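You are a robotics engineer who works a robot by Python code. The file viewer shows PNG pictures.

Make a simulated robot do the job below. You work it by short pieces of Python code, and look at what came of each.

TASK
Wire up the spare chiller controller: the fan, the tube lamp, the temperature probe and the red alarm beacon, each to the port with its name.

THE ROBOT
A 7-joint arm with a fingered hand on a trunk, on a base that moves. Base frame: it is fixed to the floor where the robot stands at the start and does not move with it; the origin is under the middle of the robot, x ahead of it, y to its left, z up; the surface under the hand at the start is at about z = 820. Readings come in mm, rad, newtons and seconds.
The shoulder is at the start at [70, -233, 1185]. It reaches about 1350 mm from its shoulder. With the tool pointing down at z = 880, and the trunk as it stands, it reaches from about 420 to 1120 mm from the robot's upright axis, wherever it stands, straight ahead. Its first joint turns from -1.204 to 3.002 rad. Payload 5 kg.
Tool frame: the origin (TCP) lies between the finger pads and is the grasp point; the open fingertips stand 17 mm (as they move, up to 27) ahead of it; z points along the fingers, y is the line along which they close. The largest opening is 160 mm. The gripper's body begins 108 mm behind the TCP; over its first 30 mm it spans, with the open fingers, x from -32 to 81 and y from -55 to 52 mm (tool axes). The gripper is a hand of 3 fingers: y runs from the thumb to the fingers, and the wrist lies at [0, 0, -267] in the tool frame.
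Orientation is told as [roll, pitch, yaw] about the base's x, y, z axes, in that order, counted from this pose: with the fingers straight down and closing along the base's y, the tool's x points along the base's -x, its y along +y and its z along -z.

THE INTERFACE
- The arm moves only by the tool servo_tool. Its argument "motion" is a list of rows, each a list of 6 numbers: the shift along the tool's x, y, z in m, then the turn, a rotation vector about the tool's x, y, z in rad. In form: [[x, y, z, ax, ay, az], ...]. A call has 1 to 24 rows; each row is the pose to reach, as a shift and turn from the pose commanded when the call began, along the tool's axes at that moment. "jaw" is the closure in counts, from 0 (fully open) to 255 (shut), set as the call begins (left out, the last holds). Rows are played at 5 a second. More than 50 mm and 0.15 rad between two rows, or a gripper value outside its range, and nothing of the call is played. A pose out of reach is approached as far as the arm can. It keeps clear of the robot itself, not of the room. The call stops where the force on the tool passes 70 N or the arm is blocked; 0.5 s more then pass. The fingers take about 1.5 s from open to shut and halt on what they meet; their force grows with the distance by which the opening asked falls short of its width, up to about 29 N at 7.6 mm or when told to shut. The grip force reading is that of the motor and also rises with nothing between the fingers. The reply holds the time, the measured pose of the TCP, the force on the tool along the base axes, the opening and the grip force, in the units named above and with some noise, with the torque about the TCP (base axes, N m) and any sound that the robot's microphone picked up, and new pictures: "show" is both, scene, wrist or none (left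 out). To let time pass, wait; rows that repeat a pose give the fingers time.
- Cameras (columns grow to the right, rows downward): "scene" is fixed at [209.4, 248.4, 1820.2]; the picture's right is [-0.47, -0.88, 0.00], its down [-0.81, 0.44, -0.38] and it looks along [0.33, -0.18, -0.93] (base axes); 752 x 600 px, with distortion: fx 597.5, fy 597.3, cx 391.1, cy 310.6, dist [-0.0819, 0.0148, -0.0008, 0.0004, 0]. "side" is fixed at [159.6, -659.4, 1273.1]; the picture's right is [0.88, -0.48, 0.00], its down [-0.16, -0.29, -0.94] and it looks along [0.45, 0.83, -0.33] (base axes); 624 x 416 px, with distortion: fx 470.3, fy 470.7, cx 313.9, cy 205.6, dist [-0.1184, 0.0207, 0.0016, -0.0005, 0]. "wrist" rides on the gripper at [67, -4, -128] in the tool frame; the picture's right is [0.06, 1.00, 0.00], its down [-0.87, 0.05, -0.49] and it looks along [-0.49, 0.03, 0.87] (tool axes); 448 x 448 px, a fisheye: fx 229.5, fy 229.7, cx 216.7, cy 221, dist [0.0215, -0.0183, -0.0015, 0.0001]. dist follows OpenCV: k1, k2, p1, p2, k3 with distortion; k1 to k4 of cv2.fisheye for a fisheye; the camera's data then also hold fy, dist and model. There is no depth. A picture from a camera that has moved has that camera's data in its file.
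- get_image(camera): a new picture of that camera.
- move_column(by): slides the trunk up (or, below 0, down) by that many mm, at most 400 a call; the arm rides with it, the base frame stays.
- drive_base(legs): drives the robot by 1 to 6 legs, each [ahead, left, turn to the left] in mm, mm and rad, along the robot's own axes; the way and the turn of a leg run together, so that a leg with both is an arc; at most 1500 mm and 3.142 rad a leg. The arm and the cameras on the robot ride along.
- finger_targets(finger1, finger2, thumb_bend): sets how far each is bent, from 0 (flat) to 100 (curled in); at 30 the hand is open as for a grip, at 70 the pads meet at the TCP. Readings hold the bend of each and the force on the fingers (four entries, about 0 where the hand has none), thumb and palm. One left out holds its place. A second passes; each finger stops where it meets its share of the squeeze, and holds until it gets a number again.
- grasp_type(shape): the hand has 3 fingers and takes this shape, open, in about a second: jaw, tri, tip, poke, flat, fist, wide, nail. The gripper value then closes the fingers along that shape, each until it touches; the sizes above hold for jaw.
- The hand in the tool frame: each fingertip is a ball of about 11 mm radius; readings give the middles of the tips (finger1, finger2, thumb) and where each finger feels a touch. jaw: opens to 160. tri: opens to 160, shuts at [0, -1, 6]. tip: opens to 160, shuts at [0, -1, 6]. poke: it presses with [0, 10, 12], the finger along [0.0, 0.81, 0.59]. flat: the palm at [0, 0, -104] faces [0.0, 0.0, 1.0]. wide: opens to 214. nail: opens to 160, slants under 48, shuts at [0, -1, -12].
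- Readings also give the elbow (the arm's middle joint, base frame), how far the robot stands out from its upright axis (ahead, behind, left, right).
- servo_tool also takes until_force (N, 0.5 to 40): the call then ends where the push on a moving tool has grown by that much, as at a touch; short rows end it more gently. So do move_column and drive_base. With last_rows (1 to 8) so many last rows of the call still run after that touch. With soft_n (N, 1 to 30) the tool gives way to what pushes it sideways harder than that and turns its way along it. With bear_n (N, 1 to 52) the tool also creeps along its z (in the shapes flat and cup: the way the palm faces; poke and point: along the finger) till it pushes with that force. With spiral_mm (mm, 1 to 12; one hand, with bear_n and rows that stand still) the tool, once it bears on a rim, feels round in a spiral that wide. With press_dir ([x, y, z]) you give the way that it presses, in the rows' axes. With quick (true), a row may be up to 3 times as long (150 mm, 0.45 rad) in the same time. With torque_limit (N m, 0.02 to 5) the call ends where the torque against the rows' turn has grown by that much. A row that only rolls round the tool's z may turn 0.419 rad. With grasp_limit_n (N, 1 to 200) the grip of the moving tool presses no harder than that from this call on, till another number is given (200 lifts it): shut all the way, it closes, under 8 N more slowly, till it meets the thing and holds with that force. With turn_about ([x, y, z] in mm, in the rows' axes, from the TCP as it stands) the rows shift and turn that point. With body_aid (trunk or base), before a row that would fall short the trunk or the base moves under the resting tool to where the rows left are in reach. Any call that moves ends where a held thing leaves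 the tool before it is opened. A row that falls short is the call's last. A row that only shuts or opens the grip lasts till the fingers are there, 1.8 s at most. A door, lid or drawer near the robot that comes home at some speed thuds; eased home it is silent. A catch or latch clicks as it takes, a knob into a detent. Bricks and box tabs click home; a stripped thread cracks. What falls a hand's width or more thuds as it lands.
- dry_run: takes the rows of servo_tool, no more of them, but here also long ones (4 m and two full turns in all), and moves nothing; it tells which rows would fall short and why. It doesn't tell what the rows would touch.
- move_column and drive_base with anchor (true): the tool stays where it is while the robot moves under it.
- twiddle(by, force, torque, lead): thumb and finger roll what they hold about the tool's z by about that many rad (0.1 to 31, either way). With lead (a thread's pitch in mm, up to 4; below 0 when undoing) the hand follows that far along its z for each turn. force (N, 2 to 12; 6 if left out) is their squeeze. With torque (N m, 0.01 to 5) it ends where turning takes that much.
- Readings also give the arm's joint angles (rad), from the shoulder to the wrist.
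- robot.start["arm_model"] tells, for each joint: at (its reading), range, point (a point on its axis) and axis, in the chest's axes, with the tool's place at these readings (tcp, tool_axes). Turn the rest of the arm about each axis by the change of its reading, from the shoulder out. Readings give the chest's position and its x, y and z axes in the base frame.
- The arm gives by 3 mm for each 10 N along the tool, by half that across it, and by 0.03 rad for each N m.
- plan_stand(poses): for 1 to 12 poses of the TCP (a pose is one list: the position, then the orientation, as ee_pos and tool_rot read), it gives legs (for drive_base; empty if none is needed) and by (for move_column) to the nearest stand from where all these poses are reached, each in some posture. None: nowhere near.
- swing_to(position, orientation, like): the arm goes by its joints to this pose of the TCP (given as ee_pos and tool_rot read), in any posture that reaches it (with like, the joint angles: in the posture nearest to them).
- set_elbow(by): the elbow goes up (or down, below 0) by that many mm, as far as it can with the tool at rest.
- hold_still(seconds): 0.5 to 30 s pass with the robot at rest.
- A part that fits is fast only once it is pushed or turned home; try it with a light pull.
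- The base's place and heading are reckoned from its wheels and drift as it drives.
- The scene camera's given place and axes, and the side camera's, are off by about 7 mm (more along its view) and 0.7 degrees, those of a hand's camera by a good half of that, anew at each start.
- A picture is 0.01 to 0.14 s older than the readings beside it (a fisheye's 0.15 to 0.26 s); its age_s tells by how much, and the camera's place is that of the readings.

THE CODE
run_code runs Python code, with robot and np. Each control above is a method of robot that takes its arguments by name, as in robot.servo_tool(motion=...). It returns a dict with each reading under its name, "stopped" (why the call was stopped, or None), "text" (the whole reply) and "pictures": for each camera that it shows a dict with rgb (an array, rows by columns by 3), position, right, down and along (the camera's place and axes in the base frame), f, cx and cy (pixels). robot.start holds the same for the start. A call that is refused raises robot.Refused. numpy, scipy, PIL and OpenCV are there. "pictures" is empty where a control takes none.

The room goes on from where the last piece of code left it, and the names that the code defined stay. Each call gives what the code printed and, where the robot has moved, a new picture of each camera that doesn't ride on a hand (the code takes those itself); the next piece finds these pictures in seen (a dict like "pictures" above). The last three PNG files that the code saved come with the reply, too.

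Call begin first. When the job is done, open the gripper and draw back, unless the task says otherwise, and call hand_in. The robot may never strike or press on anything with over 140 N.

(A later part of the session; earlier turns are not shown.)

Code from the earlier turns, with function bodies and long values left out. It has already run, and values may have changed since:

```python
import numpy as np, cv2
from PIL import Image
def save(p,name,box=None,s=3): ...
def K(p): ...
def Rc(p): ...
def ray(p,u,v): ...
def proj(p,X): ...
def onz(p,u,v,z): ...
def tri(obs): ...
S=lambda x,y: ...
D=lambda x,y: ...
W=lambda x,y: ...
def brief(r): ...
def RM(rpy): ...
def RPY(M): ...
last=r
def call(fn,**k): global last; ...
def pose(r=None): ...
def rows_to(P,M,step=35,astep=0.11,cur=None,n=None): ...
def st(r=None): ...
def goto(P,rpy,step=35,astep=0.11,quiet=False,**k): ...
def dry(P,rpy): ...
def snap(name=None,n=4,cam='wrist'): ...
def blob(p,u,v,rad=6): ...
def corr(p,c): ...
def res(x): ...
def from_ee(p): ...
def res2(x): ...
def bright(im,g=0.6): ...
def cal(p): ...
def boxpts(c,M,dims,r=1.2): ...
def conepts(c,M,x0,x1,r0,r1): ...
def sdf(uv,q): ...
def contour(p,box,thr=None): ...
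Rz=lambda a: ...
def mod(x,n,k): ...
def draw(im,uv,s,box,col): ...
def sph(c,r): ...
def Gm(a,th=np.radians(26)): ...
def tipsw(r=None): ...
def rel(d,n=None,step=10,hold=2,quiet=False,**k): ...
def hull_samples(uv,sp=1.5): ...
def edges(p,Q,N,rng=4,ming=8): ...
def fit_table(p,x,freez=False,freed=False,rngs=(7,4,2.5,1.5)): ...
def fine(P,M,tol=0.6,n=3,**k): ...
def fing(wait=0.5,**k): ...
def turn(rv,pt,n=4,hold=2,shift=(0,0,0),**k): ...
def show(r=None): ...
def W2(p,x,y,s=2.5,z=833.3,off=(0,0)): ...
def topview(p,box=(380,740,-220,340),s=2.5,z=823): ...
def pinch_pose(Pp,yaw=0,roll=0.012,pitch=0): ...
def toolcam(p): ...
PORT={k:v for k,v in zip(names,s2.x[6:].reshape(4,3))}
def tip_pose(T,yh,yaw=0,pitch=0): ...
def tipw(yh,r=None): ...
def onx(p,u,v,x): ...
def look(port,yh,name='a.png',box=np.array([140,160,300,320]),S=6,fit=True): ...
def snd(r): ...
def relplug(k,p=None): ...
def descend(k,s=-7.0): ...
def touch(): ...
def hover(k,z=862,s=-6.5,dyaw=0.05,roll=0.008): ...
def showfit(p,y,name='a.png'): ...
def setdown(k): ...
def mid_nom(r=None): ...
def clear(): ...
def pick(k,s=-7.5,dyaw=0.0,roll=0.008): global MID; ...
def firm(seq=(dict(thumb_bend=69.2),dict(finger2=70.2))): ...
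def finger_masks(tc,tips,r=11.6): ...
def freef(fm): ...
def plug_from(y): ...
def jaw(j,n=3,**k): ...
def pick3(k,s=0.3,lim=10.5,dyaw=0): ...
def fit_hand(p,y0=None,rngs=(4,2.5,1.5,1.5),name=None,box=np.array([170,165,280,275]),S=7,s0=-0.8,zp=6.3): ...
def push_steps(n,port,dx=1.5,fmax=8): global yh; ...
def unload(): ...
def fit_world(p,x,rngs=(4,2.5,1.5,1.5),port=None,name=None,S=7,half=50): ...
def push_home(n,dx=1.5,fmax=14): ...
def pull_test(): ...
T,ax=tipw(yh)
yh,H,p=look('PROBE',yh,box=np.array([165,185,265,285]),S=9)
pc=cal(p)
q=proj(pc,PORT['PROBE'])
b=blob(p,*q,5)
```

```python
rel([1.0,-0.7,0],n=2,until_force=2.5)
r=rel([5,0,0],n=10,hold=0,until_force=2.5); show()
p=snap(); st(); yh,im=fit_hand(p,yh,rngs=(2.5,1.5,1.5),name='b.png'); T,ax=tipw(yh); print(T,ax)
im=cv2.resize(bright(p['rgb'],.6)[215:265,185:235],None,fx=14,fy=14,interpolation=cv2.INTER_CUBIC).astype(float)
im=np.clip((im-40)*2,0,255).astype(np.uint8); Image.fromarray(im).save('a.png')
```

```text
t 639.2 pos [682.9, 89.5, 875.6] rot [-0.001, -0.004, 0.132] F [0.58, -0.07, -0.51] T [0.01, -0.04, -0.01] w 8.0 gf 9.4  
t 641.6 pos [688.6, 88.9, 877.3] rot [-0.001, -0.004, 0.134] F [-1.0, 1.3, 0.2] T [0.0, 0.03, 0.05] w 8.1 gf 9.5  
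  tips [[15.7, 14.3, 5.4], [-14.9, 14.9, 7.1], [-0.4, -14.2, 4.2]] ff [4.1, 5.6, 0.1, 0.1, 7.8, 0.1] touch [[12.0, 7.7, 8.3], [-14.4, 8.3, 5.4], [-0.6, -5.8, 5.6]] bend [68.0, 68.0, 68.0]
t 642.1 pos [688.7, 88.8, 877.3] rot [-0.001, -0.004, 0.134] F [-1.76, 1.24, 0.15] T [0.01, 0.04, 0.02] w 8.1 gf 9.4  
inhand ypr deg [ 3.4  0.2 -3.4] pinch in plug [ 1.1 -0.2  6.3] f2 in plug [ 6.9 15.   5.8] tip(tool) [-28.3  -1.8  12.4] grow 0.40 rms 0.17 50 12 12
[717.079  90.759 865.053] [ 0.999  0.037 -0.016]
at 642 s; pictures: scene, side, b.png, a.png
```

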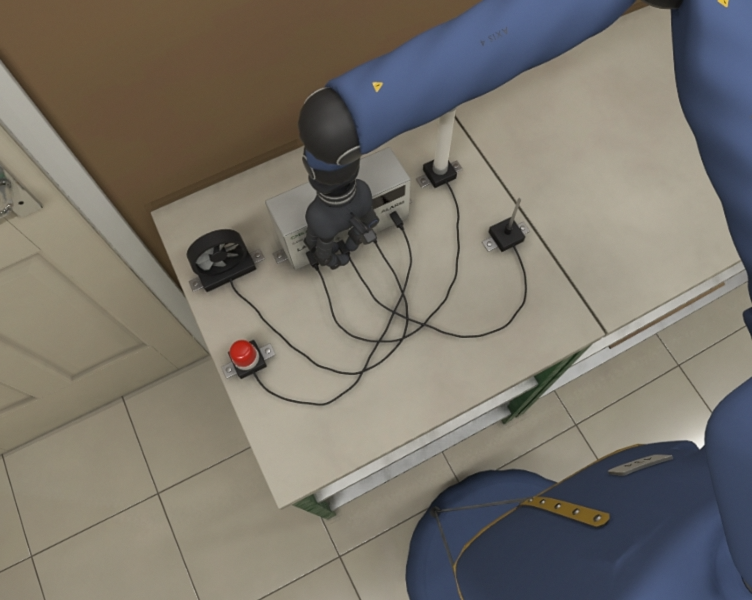

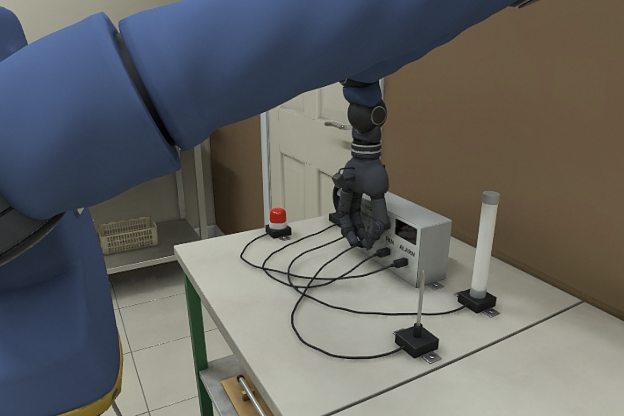

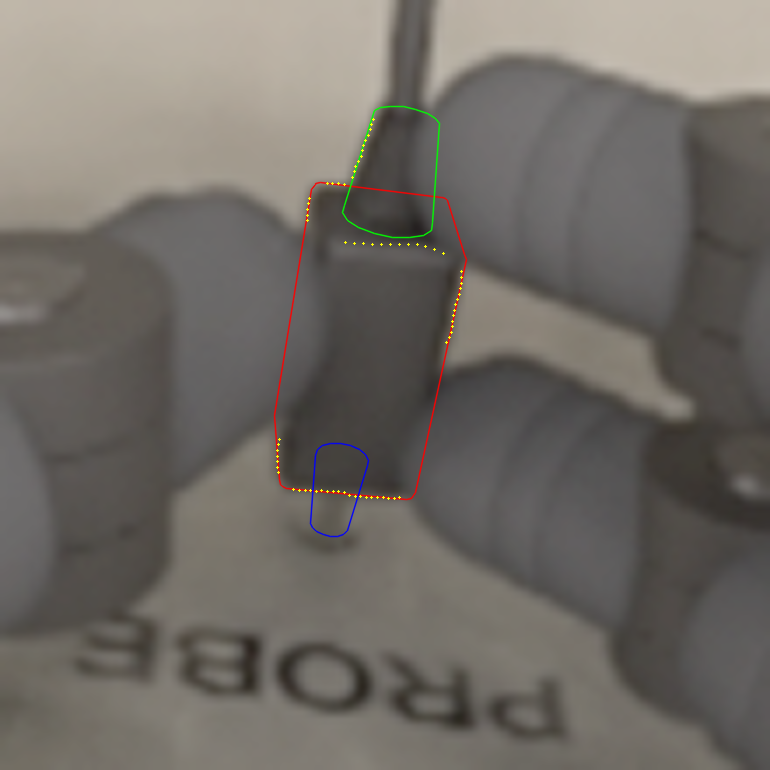

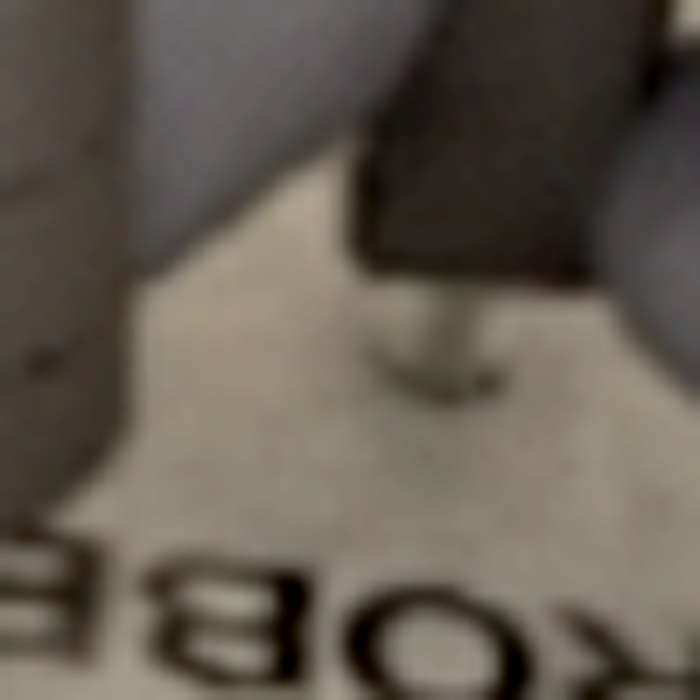

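```python
PORT['PROBE']=np.array([716.7,90.8,865.1])
rel([0.3,0.9,0],n=2)
push_steps(4,'PROBE',dx=1.4,fmax=8)
```

```text
t 643.0 pos [689.0, 89.2, 877.1] rot [-0.001, -0.004, 0.134] F [-1.34, 0.56, -0.38] T [0.01, 0.0, 0.04] w 7.2 gf 6.8  
t 644.3 pos [689.2, 90.9, 875.0] rot [-0.001, -0.003, 0.132] F [-2.99, -0.71, 0.4] T [0.02, 0.01, 0.0] w 7.9 gf 9.6  
  tips [[15.7, 14.3, 5.4], [-14.7, 15.3, 6.2], [-0.1, -14.2, 4.2]] ff [4.5, 4.3, 0.0, 0.1, 9.3, 0.0] touch [[11.4, 8.2, 9.2], [-14.2, 6.8, 5.6], [-1.1, -4.9, 5.8]] bend [68.0, 68.0, 68.0]
inhand ypr deg [ 1.8 -1.  -4.6] pinch in plug [1.1 0.3 6.3] f2 in plug [ 6.5 15.9  6.5] tip(tool) [-28.   -2.9  11.4] grow 0.30 rms 0.14 50 12 11
   depth 0.7 [717.4  91.7 863.6] [1.    0.006 0.003]
t 646.1 pos [691.8, 90.6, 876.6] rot [-0.001, -0.003, 0.132] F [-4.76, -0.26, 0.41] T [0.05, 0.05, 0.01] w 8.0 gf 9.6  
  tips [[15.7, 14.3, 5.4], [-14.7, 15.3, 6.2], [-0.1, -14.2, 4.2]] ff [4.9, 4.6, 0.0, 0.1, 9.4, 0.0] touch [[12.3, 8.5, 8.8], [-13.9, 7.0, 5.4], [-1.5, -6.1, 4.8]] bend [68.0, 68.0, 68.0]
inhand ypr deg [ 2.  -1.  -4.6] pinch in plug [1.2 0.2 6.3] f2 in plug [ 6.6 15.8  6.5] tip(tool) [-28.   -2.7  11.5] grow 0.32 rms 0.21 49 12 11
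   depth 3.2 [719.9  91.7 865.2] [1.    0.011 0.003]
t 647.9 pos [692.2, 90.0, 875.3] rot [-0.001, -0.003, 0.134] F [-4.68, -0.37, 0.6] T [-0.01, 0.03, -0.02] w 8.0 gf 9.5  
  tips [[15.7, 14.3, 5.4], [-14.7, 15.3, 6.2], [-0.1, -14.2, 4.2]] ff [4.8, 4.8, 0.0, 0.0, 9.5, 0.1] touch [[12.1, 7.9, 8.1], [-14.4, 7.1, 5.0], [-0.9, -4.3, 3.8]] bend [68.0, 68.0, 68.0]
inhand ypr deg [ 1.6 -1.4 -5.3] pinch in plug [1.2 0.2 6.3] f2 in plug [ 6.5 15.8  6.7] tip(tool) [-28.   -2.9  11.3] grow 0.30 rms 0.15 49 12 11
   depth 3.6 [720.3  90.9 864.1] [1.    0.005 0.01 ]
t 649.7 pos [692.7, 89.9, 875.9] rot [-0.001, 0.0, 0.133] F [-7.82, -0.07, 0.98] T [0.01, 0.04, 0.02] w 8.0 gf 9.9  
  tips [[15.1, 15.0, 6.0], [-14.7, 15.3, 6.2], [-0.1, -14.2, 4.2]] ff [5.4, 4.8, 0.0, 0.0, 9.7, 0.0] touch [[12.3, 8.1, 8.0], [-14.2, 6.1, 4.8], [-0.5, -5.2, 4.1]] bend [68.0, 68.0, 68.0]
inhand ypr deg [ 1.3 -1.8 -5.9] pinch in plug [1.4 0.1 6.3] f2 in plug [ 6.7 15.7  6.8] tip(tool) [-27.8  -3.   11.1] grow 0.29 rms 0.20 49 12 11
   depth 3.9 [720.6  90.6 864.8] [ 1.    -0.001  0.015]
at 650 s; pictures: scene, side
```

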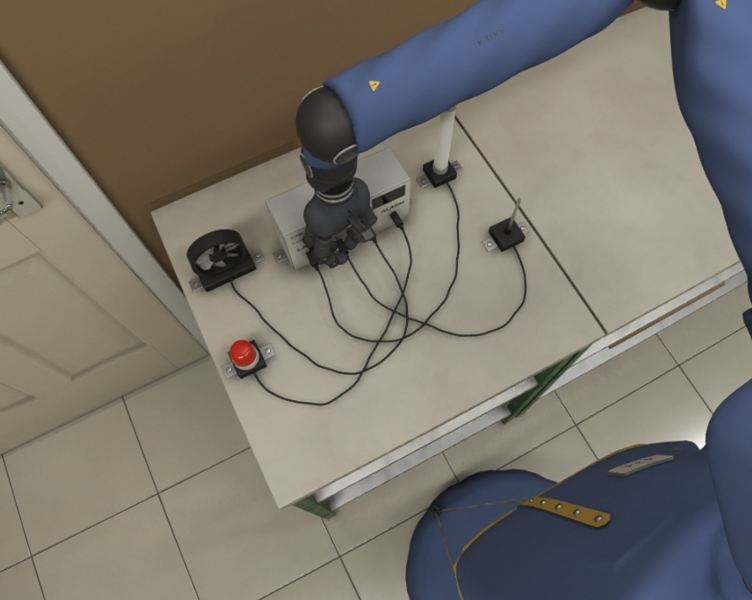

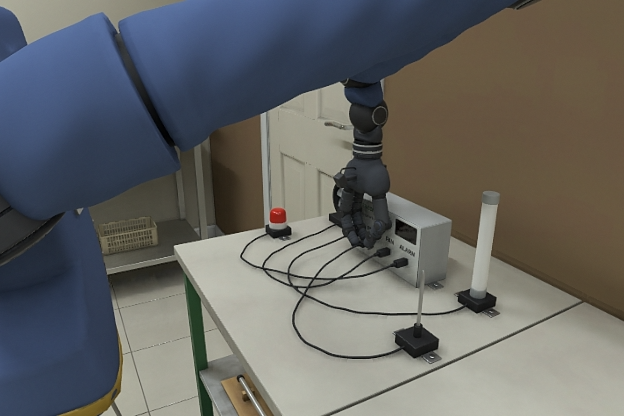

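```python
push_steps(2,'PROBE',dx=1.2,fmax=10)
unload()
for i in range(3):
    if last['mean force'][0]>1.0: break
    r=rel([-0.5,0,0],n=1,hold=3)
rel([0.8,0,0],n=1,hold=3)
```

```text
t 651.5 pos [693.1, 90.1, 875.9] rot [-0.001, 0.0, 0.133] F [-8.34, -1.21, 0.91] T [-0.01, 0.03, -0.03] w 8.0 gf 9.4  
  tips [[15.1, 15.0, 6.0], [-14.7, 15.3, 6.2], [-0.1, -14.2, 4.2]] ff [5.6, 4.4, 0.1, 0.0, 9.9, 0.1] touch [[11.5, 7.4, 7.6], [-14.1, 6.9, 4.4], [0.2, -4.9, 4.4]] bend [68.0, 68.0, 68.0]
inhand ypr deg [ 1.  -1.7 -6.3] pinch in plug [1.5 0.1 6.3] f2 in plug [ 6.7 15.8  6.9] tip(tool) [-27.6  -3.1  11.2] grow 0.29 rms 0.21 49 12 11
   depth 4.2 [720.9  90.7 864.7] [ 1.    -0.006  0.013]
t 654.4 pos [694.2, 89.8, 874.8] rot [-0.002, 0.0, 0.135] F [-10.79, 0.04, 1.32] T [0.01, 0.08, 0.0] w 8.1 gf 9.7  
  tips [[15.1, 15.0, 6.0], [-15.4, 14.7, 6.7], [-0.1, -14.2, 4.2]] ff [6.8, 5.2, 0.1, 0.0, 9.5, 0.1] touch [[11.0, 9.1, 8.4], [-14.8, 8.4, 4.9], [-0.5, -4.7, 5.3]] bend [68.0, 68.0, 68.0]
inhand ypr deg [ 1.4 -1.4 -6.8] pinch in plug [ 2.  -0.4  6.3] f2 in plug [ 7.6 15.   6.8] tip(tool) [-27.6  -2.8  11.6] grow 0.35 rms 0.25 48 12 10
   depth 5.2 [721.9  90.7 863.2] [1.    0.002 0.007]
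t 656.0 pos [693.9, 89.7, 874.7] rot [-0.001, -0.004, 0.133] F [-5.57, 0.34, 0.74] T [0.03, 0.03, 0.02] w 8.1 gf 10.0  
t 657.1 pos [693.8, 89.7, 874.7] rot [-0.001, -0.004, 0.133] F [-5.3, 0.15, 0.78] T [0.03, 0.04, 0.01] w 8.1 gf 9.2  
t 658.2 pos [693.3, 91.0, 875.3] rot [-0.001, -0.006, 0.131] F [-0.5, -0.81, 0.82] T [-0.02, -0.02, 0.02] w 7.5 gf 6.6  
  tips [[15.1, 15.0, 6.0], [-15.4, 14.7, 6.7], [0.7, -15.4, 4.9]] ff [3.2, 4.0, 0.0, 0.1, 7.0, 0.0] touch [[11.7, 7.9, 9.0], [-13.8, 6.9, 6.0], [-0.7, -4.9, 6.1]] bend [68.0, 68.0, 68.0]
t 659.1 pos [693.3, 90.9, 875.3] rot [-0.001, -0.006, 0.131] F [-0.51, 0.43, 1.06] T [-0.03, -0.04, 0.02] w 7.5 gf 6.4  
t 660.0 pos [693.0, 90.9, 875.2] rot [-0.001, -0.006, 0.131] F [1.66, 0.3, 0.29] T [0.03, 0.03, -0.01] w 7.6 gf 6.4  
t 661.3 pos [692.8, 90.9, 875.2] rot [-0.001, -0.006, 0.131] F [1.92, 0.11, -0.07] T [0.04, -0.03, -0.02] w 6.3 gf 6.7
at 661 s; pictures: scene, side, a.png
```

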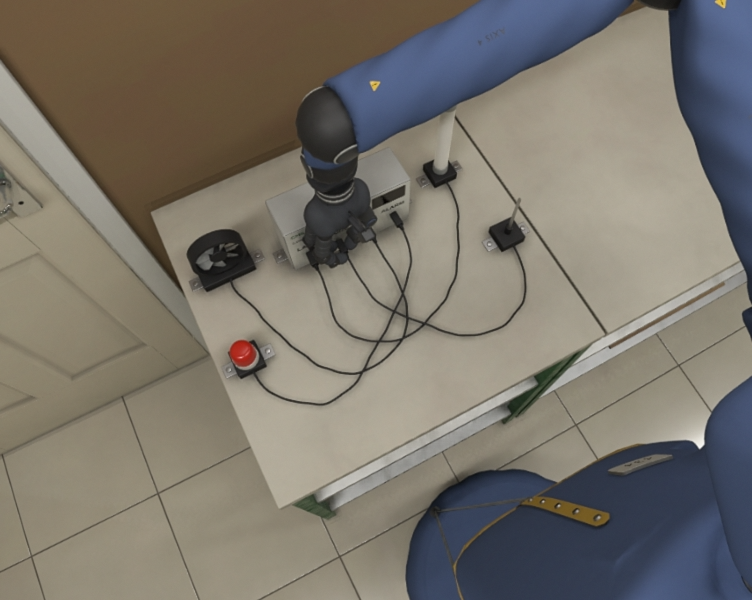

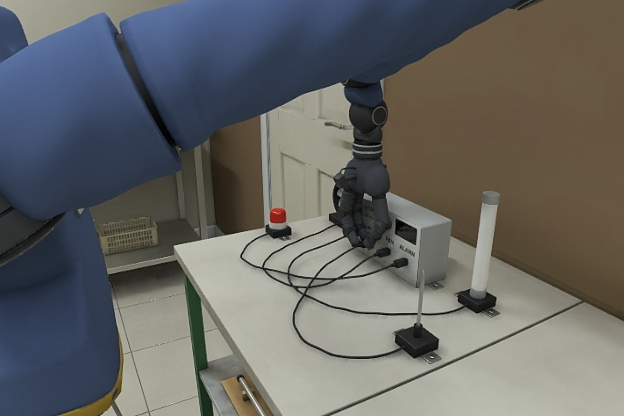

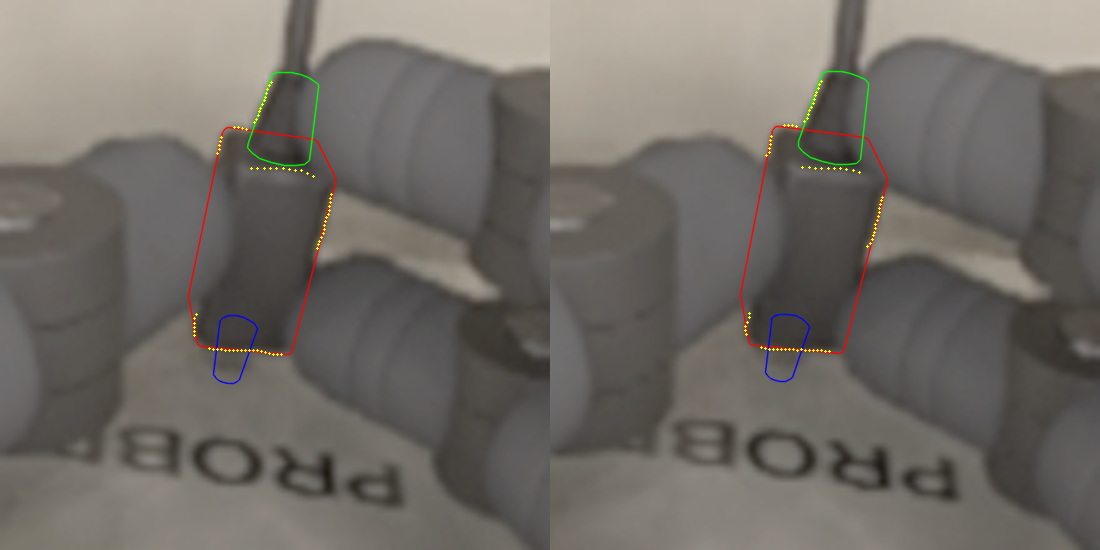

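```python
rel([1.0,0,0],n=1,hold=3)
jaw(220,4)
rel([-5,0,-4.5],n=4,until_force=3)
p=snap(); yw=fit_world(p,[699.5,90.8,864.5,0,0,-0.1],rngs=(5,3,2,1.5),port=PORT['PROBE'],name='a.png')
print((tipsw()-yw[:3]).round(1)); save(p,'b.png',None,2)
```

```text
t 662.2 pos [693.0, 91.3, 875.2] rot [-0.001, -0.006, 0.131] F [-0.98, -0.89, 0.4] T [-0.02, 0.01, 0.0] w 6.4 gf 6.7  
t 663.8 pos [693.4, 91.4, 875.1] rot [-0.001, -0.006, 0.131] F [-0.48, -0.2, 0.04] T [0.03, 0.02, 0.03] w 22.9 gf 0.1  
  tips [[15.4, 21.9, 6.5], [-15.4, 20.9, 6.3], [-0.6, -22.8, 6.0]] ff [0.0, 0.1, 0.0, 0.1, 0.0, 0.0] touch None bend [65.0, 65.0, 64.0]
t 665.2 pos [688.0, 90.2, 871.6] rot [-0.001, -0.006, 0.131] F [-0.18, 0.1, -0.19] T [0.01, 0.02, 0.02] w 22.9 gf 0.1  
plug [699.3  90.  864.4] ypr [-1.2 -2.8 -7.6] gap 3.9 grow 0.26 rms 0.18 122 23 12
[[-29.3  19.9   0.6]
 [  1.3  22.9   1. ]
 [ -7.6 -22.3   1.2]]
at 666 s; pictures: scene, side, a.png, b.png
```

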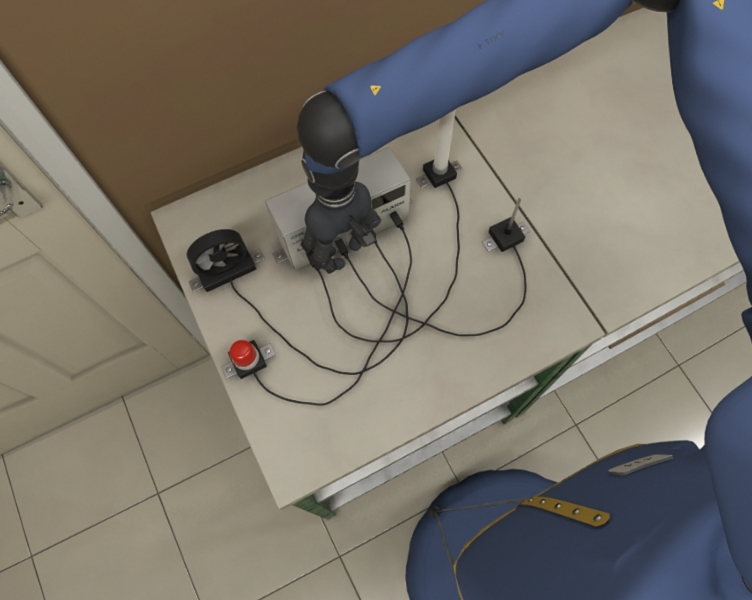

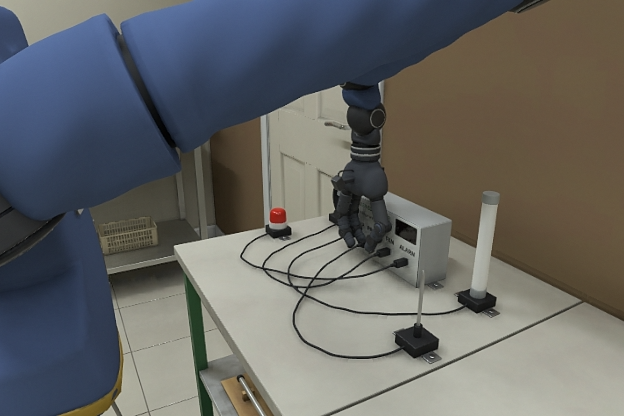

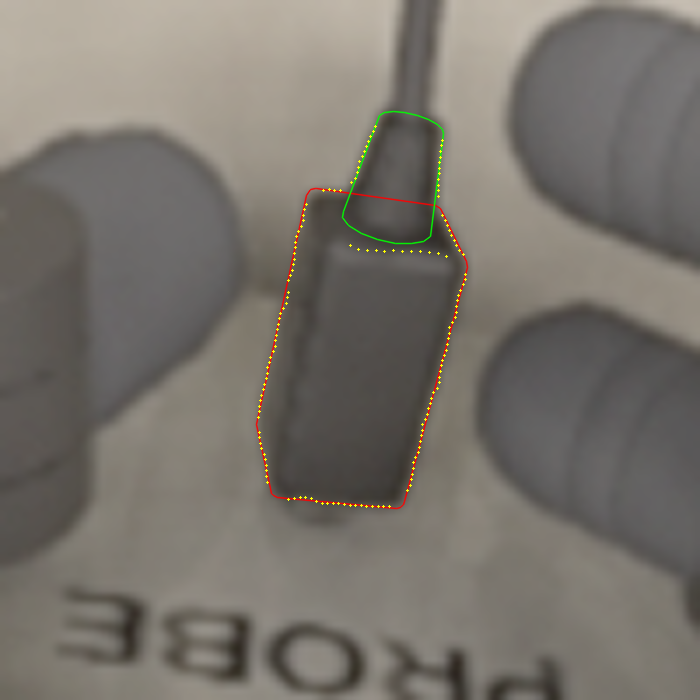

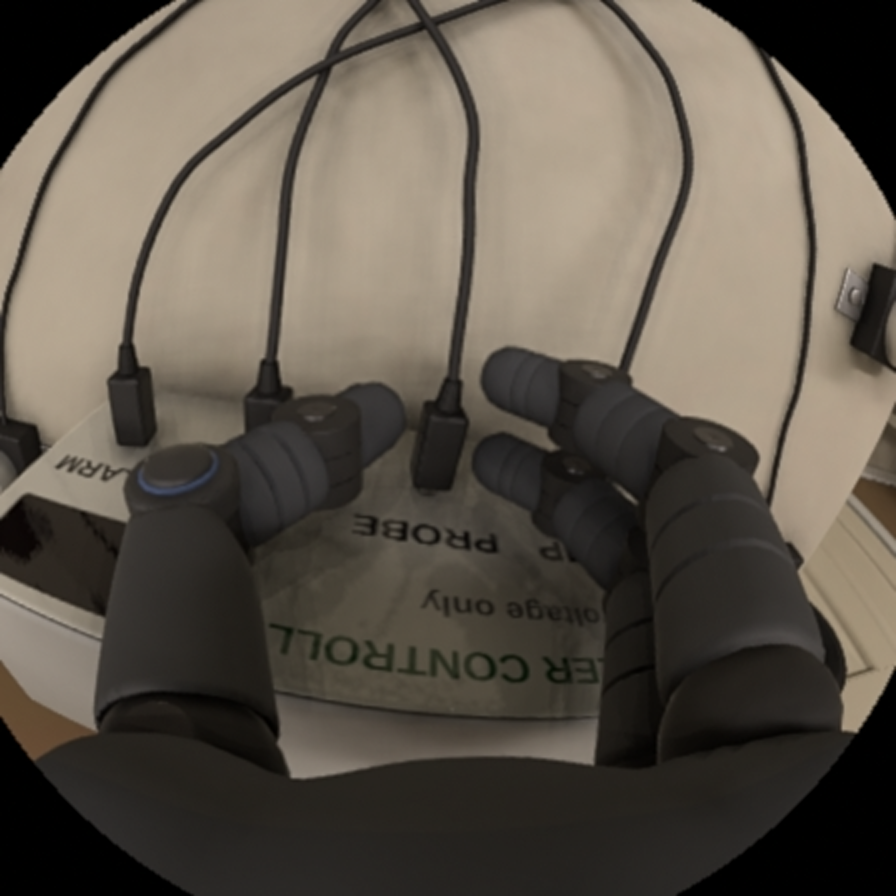

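```python
rel([-1.3,-0.2,-0.8],n=2,until_force=3)
jaw(255,8,grasp_limit_n=7); jaw(255,4,grasp_limit_n=12); jaw(255,4,grasp_limit_n=16)
p=snap(); yw=fit_world(p,yw,rngs=(3,2,1.5),port=PORT['PROBE'],name='b.png')
print((tipsw()-yw[:3]).round(1))
rel([0.3,0,0.5],n=1)
print(push_home(8,fmax=14))
```

```text
t 666.7 pos [688.1, 91.2, 869.9] rot [-0.001, -0.006, 0.131] F [-0.07, -0.3, -0.16] T [0.03, -0.01, -0.02] w 22.9 gf 0.0  
t 669.3 pos [688.1, 91.1, 869.9] rot [-0.001, -0.006, 0.131] F [-0.1, -0.09, 0.05] T [0.02, -0.01, 0.02] w 7.5 gf 7.5  
  tips [[15.0, 12.4, 5.7], [-14.6, 13.3, 6.0], [-0.1, -16.0, 4.8]] ff [2.5, 2.8, 0.0, 0.1, 6.6, 0.1] touch [[12.0, 4.9, 7.5], [-14.1, 6.5, 4.8], [-1.1, -8.1, 6.1]] bend [69.0, 68.0, 68.0]
t 670.2 pos [688.0, 91.2, 869.8] rot [-0.001, -0.006, 0.131] F [-0.58, -0.57, -0.12] T [0.0, 0.01, -0.04] w 6.8 gf 12.3  
  tips [[15.0, 12.4, 5.7], [-14.6, 13.3, 6.0], [-0.1, -16.0, 4.8]] ff [4.4, 5.1, 0.0, 0.1, 11.0, 0.1] touch [[12.3, 5.0, 8.0], [-13.6, 6.0, 5.3], [-1.5, -6.4, 6.5]] bend [69.0, 68.0, 68.0]
t 671.1 pos [688.0, 91.1, 869.8] rot [-0.001, -0.006, 0.131] F [-0.4, -0.51, -0.33] T [-0.02, 0.02, 0.0] w 6.8 gf 16.1  
  tips [[15.0, 12.4, 5.7], [-14.6, 13.3, 6.0], [0.3, -15.0, 5.3]] ff [5.6, 7.2, 0.0, 0.1, 14.6, 0.0] touch [[11.7, 5.8, 7.6], [-13.9, 5.4, 4.7], [-0.9, -6.8, 5.2]] bend [69.0, 68.0, 68.0]
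plug [699.3  90.4 864.3] ypr [ 0.2 -2.9 -7.4] gap 3.9 grow -0.01 rms 0.21 52 15 10
[[-27.7  11.   -0.3]
 [  1.5  15.8  -0.4]
 [ -9.6 -14.2   0.2]]
t 672.3 pos [688.0, 90.9, 869.7] rot [-0.001, -0.006, 0.131] F [-1.17, 0.49, 0.38] T [0.0, 0.03, -0.02] w 6.8 gf 15.9  
t 673.6 pos [688.4, 90.4, 870.9] rot [-0.001, -0.002, 0.133] F [-6.99, 0.35, 0.05] T [0.01, 0.03, 0.02] w 6.8 gf 16.0  
  tips [[15.0, 12.4, 5.7], [-14.6, 13.3, 6.0], [0.3, -15.0, 5.3]] ff [6.5, 8.1, 0.0, 0.1, 14.5, 0.0] touch [[12.3, 5.0, 8.4], [-14.4, 6.9, 5.2], [-0.7, -5.9, 5.9]] bend [69.0, 68.0, 68.0]
t 675.4 pos [688.6, 90.7, 870.5] rot [-0.001, -0.002, 0.133] F [-8.45, 0.07, 0.04] T [0.0, 0.07, 0.01] w 6.8 gf 16.1  
  tips [[15.0, 12.4, 5.7], [-14.6, 13.3, 6.0], [0.3, -15.0, 5.3]] ff [6.7, 7.4, 0.0, 0.0, 15.2, 0.1] touch [[12.0, 4.8, 8.0], [-14.1, 6.6, 5.4], [-0.9, -6.9, 6.3]] bend [69.0, 68.0, 68.0]
t 677.2 pos [688.8, 90.1, 870.9] rot [-0.001, -0.002, 0.133] F [-10.5, 0.42, -0.35] T [0.03, 0.05, 0.0] w 6.9 gf 15.6  
  tips [[15.0, 12.4, 5.7], [-14.6, 13.3, 6.0], [0.3, -15.0, 5.3]] ff [6.8, 8.0, 0.0, 0.0, 14.6, 0.0] touch [[13.1, 5.3, 8.1], [-14.1, 6.8, 4.1], [-1.0, -5.5, 6.4]] bend [69.0, 68.0, 68.0]
t 679.0 pos [690.9, 90.8, 870.9] rot [-0.001, -0.002, 0.133] F [-8.78, -0.22, 0.79] T [-0.02, 0.05, 0.0] w 6.9 gf 16.0  
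  tips [[15.0, 12.4, 5.7], [-14.6, 13.3, 6.0], [0.1, -15.4, 3.7]] ff [6.8, 7.7, 0.0, 0.1, 15.3, 0.0] touch [[12.1, 5.3, 7.9], [-14.0, 6.1, 4.5], [-1.4, -6.5, 5.7]] bend [69.0, 68.0, 68.0]
['heard: snap']
t 680.8 pos [691.6, 90.6, 871.6] rot [-0.002, 0.0, 0.132] F [-10.78, 0.18, 1.61] T [0.03, 0.06, 0.0] w 6.9 gf 15.8  
  tips [[15.0, 12.4, 5.7], [-14.6, 13.3, 6.0], [0.1, -15.4, 3.7]] ff [7.5, 7.8, 0.1, 0.1, 15.0, 0.1] touch [[13.8, 5.1, 7.8], [-14.0, 5.9, 5.4], [-1.9, -6.1, 6.3]] bend [69.0, 68.0, 68.0]
t 682.6 pos [692.2, 89.1, 871.9] rot [0.001, -0.004, 0.137] F [-14.73, 1.21, -0.1] T [0.01, 0.13, -0.05] w 6.9 gf 16.3  
  tips [[15.0, 12.4, 5.7], [-14.6, 13.3, 6.0], [0.1, -15.4, 3.7]] ff [8.9, 8.0, 0.0, 0.0, 14.4, 0.0] touch [[12.8, 4.5, 7.8], [-14.6, 6.0, 5.2], [-1.3, -5.5, 5.3]] bend [69.0, 68.0, 68.0]
True
at 683 s; pictures: scene, side, b.png, a.png
```

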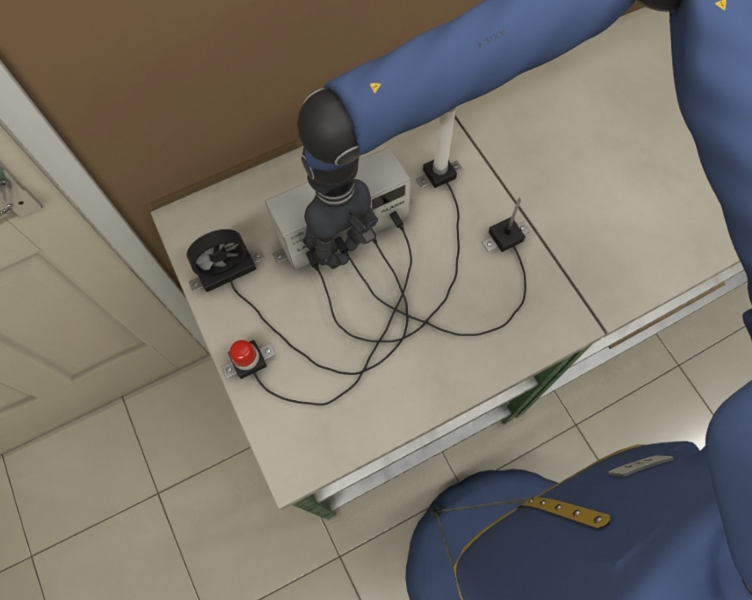

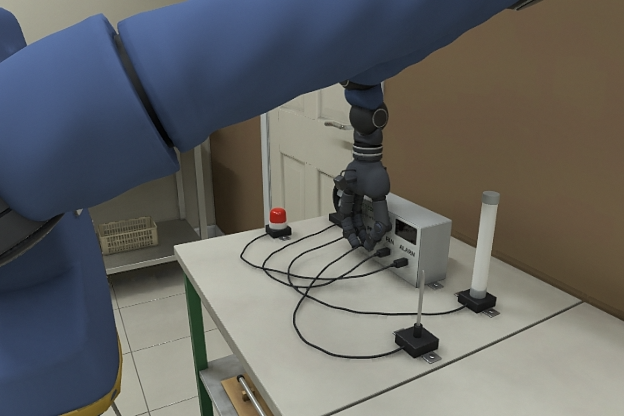

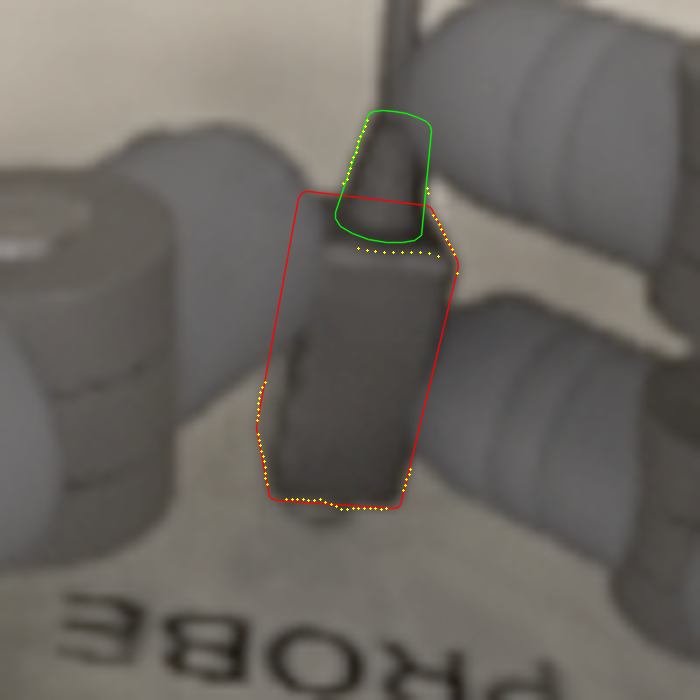

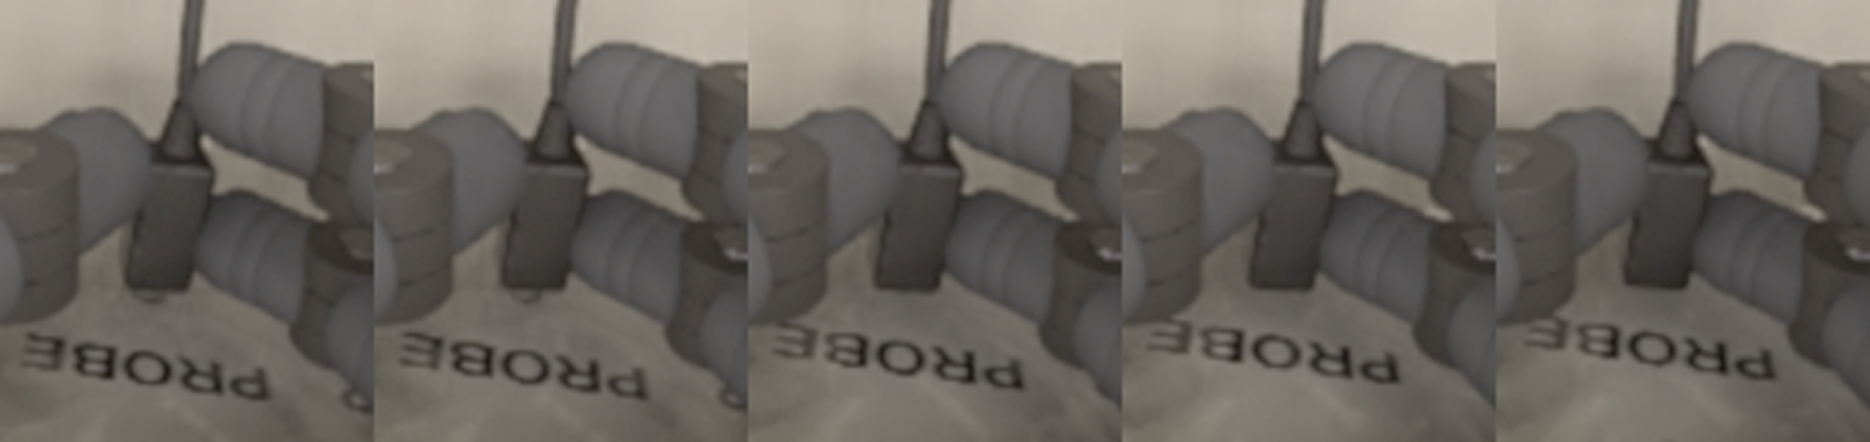

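```python
a=pull_test()
jaw(219,4)
rel([-3,0,4],n=2)
p=snap(); yw=fit_world(p,[703,90.5,865,0,0,-0.13],rngs=(4,3,2,1.5),port=PORT['PROBE'],name='a.png')
rel([-12,0,45],step=15,until_force=4)
p=snap(); save(p,'b.png',None,2)
```

```text
t 684.2 pos [692.0, 89.3, 872.0] rot [-0.001, -0.005, 0.135] F [-10.08, 0.36, -0.52] T [0.02, 0.13, -0.02] w 6.9 gf 16.2  
t 685.3 pos [692.5, 90.9, 870.6] rot [-0.001, -0.008, 0.132] F [-3.8, -0.14, 0.66] T [-0.03, 0.07, -0.03] w 7.0 gf 16.4  
t 686.4 pos [692.4, 90.7, 871.0] rot [0.001, -0.008, 0.133] F [-1.75, 0.95, -1.1] T [0.02, 0.09, -0.02] w 7.0 gf 16.0  
  tips [[15.7, 12.0, 7.0], [-14.6, 13.3, 6.0], [0.4, -15.3, 4.9]] ff [7.1, 8.0, 0.0, 0.0, 14.4, 0.1] touch [[11.8, 4.6, 7.6], [-14.1, 6.1, 5.0], [-0.9, -5.8, 6.1]] bend [69.0, 68.0, 68.0]
t 687.3 pos [692.2, 90.8, 870.8] rot [0.001, -0.008, 0.133] F [1.62, 1.12, -0.81] T [0.0, 0.03, 0.01] w 7.0 gf 15.7  
[]
t 688.3 pos [692.0, 90.6, 870.8] rot [0.001, -0.01, 0.133] F [3.88, 1.08, -1.39] T [-0.02, 0.01, 0.04] w 7.0 gf 15.5  
[]
t 689.8 pos [692.3, 90.9, 870.6] rot [0.001, -0.008, 0.133] F [-0.23, -0.03, -0.35] T [0.03, 0.04, 0.0] w 7.0 gf 16.0  
[]
t 691.4 pos [692.6, 91.1, 870.7] rot [0.001, -0.01, 0.133] F [-0.22, -0.15, -0.17] T [0.04, -0.03, 0.0] w 23.6 gf 0.0  
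  tips [[14.3, 21.8, 5.9], [-14.5, 22.4, 4.9], [-0.5, -22.4, 4.8]] ff [0.1, 0.1, 0.0, 0.0, 0.1, 0.0] touch None bend [64.0, 64.0, 64.0]
t 692.3 pos [689.1, 92.1, 875.6] rot [0.001, -0.01, 0.133] F [-0.6, 0.2, 0.1] T [0.0, 0.0, 0.01] w 23.6 gf 0.1  
plug [704.   91.6 864.1] ypr [ 0.5 -3.7 -8.9] gap -0.8 grow 0.19 rms 0.17 117 22 12
t 695.2 pos [677.1, 89.7, 921.5] rot [0.001, -0.01, 0.133] F [-0.1, -0.03, 0.48] T [0.0, 0.0, 0.01] w 23.6 gf 0.1
at 696 s; pictures: scene, side, a.png, b.png
```

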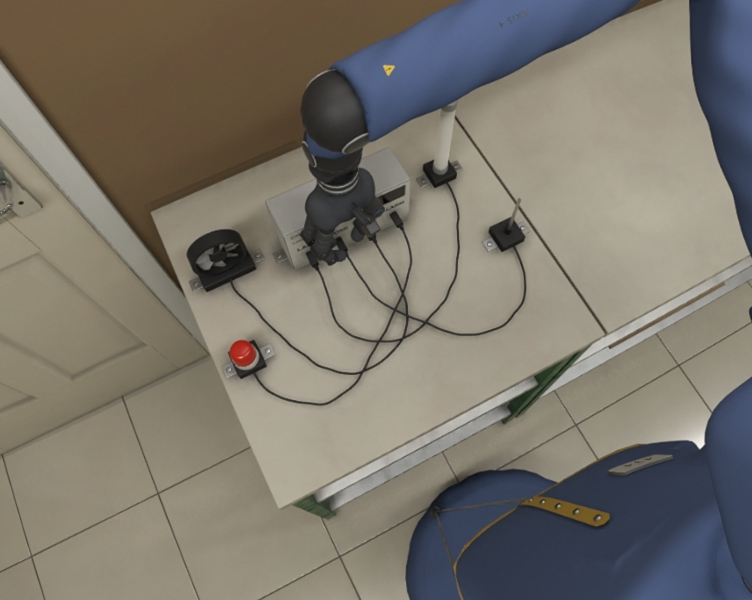

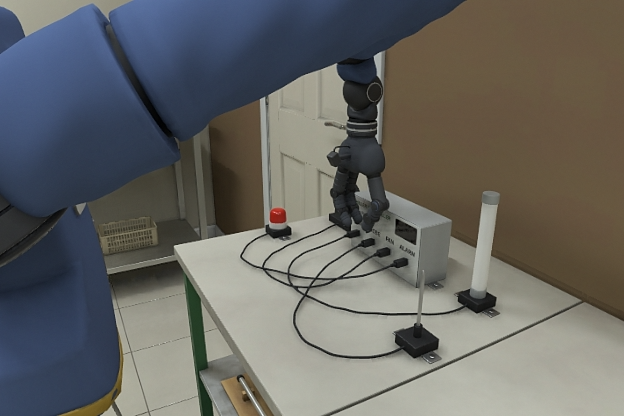

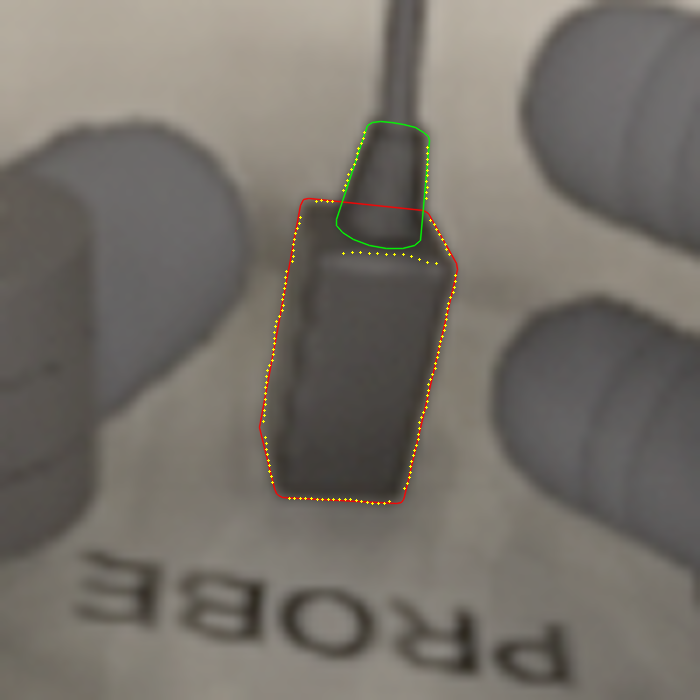

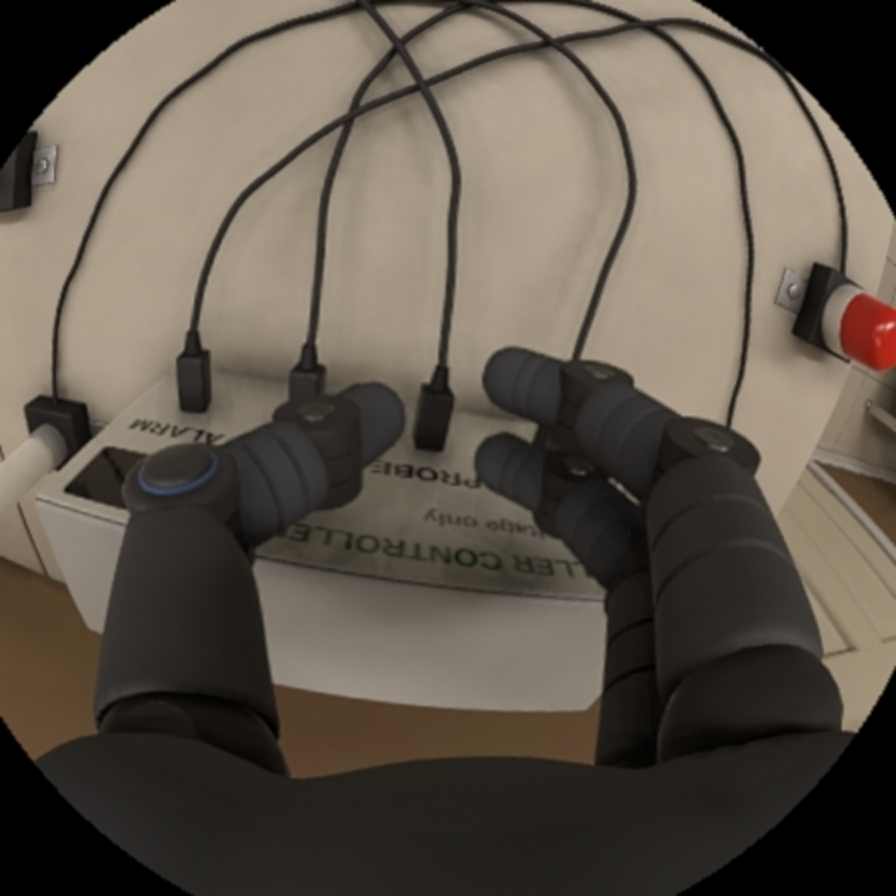

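```python
P,M=pose()
rel([0,35.2-P[1],0],step=15,until_force=4)
P,M=pose(); rel(np.array([688,35.2,890])-P,step=8,until_force=3)
p=snap(); yw=fit_world(p,[704,35.3,865,0,0,-0.1],rngs=(5,3,2,1.5),port=PORT['FAN'])
tips=tipsw(); d=(np.array([[0,23,5],[-9,-23,5]])+yw[:3]-tips[1:]).mean(0); print(d)
rel(d,step=4,until_force=3)
p=snap(); yw=fit_world(p,yw,rngs=(4,3,2,1.5),port=PORT['FAN'],name='a.png'); print((tipsw()-yw[:3]).round(1))
```

```text
t 698.5 pos [679.2, 36.7, 921.6] rot [0.001, -0.01, 0.133] F [-0.14, -0.13, 0.09] T [0.0, 0.01, -0.01] w 23.6 gf 0.0  
t 700.4 pos [687.2, 34.5, 889.8] rot [0.001, -0.01, 0.133] F [0.15, 0.23, -0.43] T [-0.01, 0.02, 0.01] w 23.6 gf 0.1  
plug [703.9  34.  865. ] ypr [ 1.9 -2.4  0.9] gap 0.6 grow 0.22 rms 0.19 107 21 12
[  4.671  -1.464 -15.025]
t 702.6 pos [692.1, 32.7, 875.0] rot [0.001, -0.01, 0.133] F [0.03, -0.05, 0.25] T [0.02, -0.04, 0.02] w 23.6 gf 0.1  
plug [703.7  33.9 865.1] ypr [ 2.  -1.9  1.7] gap 0.8 grow 0.30 rms 0.19 118 22 12
[[-28.6  18.5   3.9]
 [ -0.1  23.    5.2]
 [ -8.1 -23.3   5.1]]
at 703 s; pictures: scene, side, a.png
```

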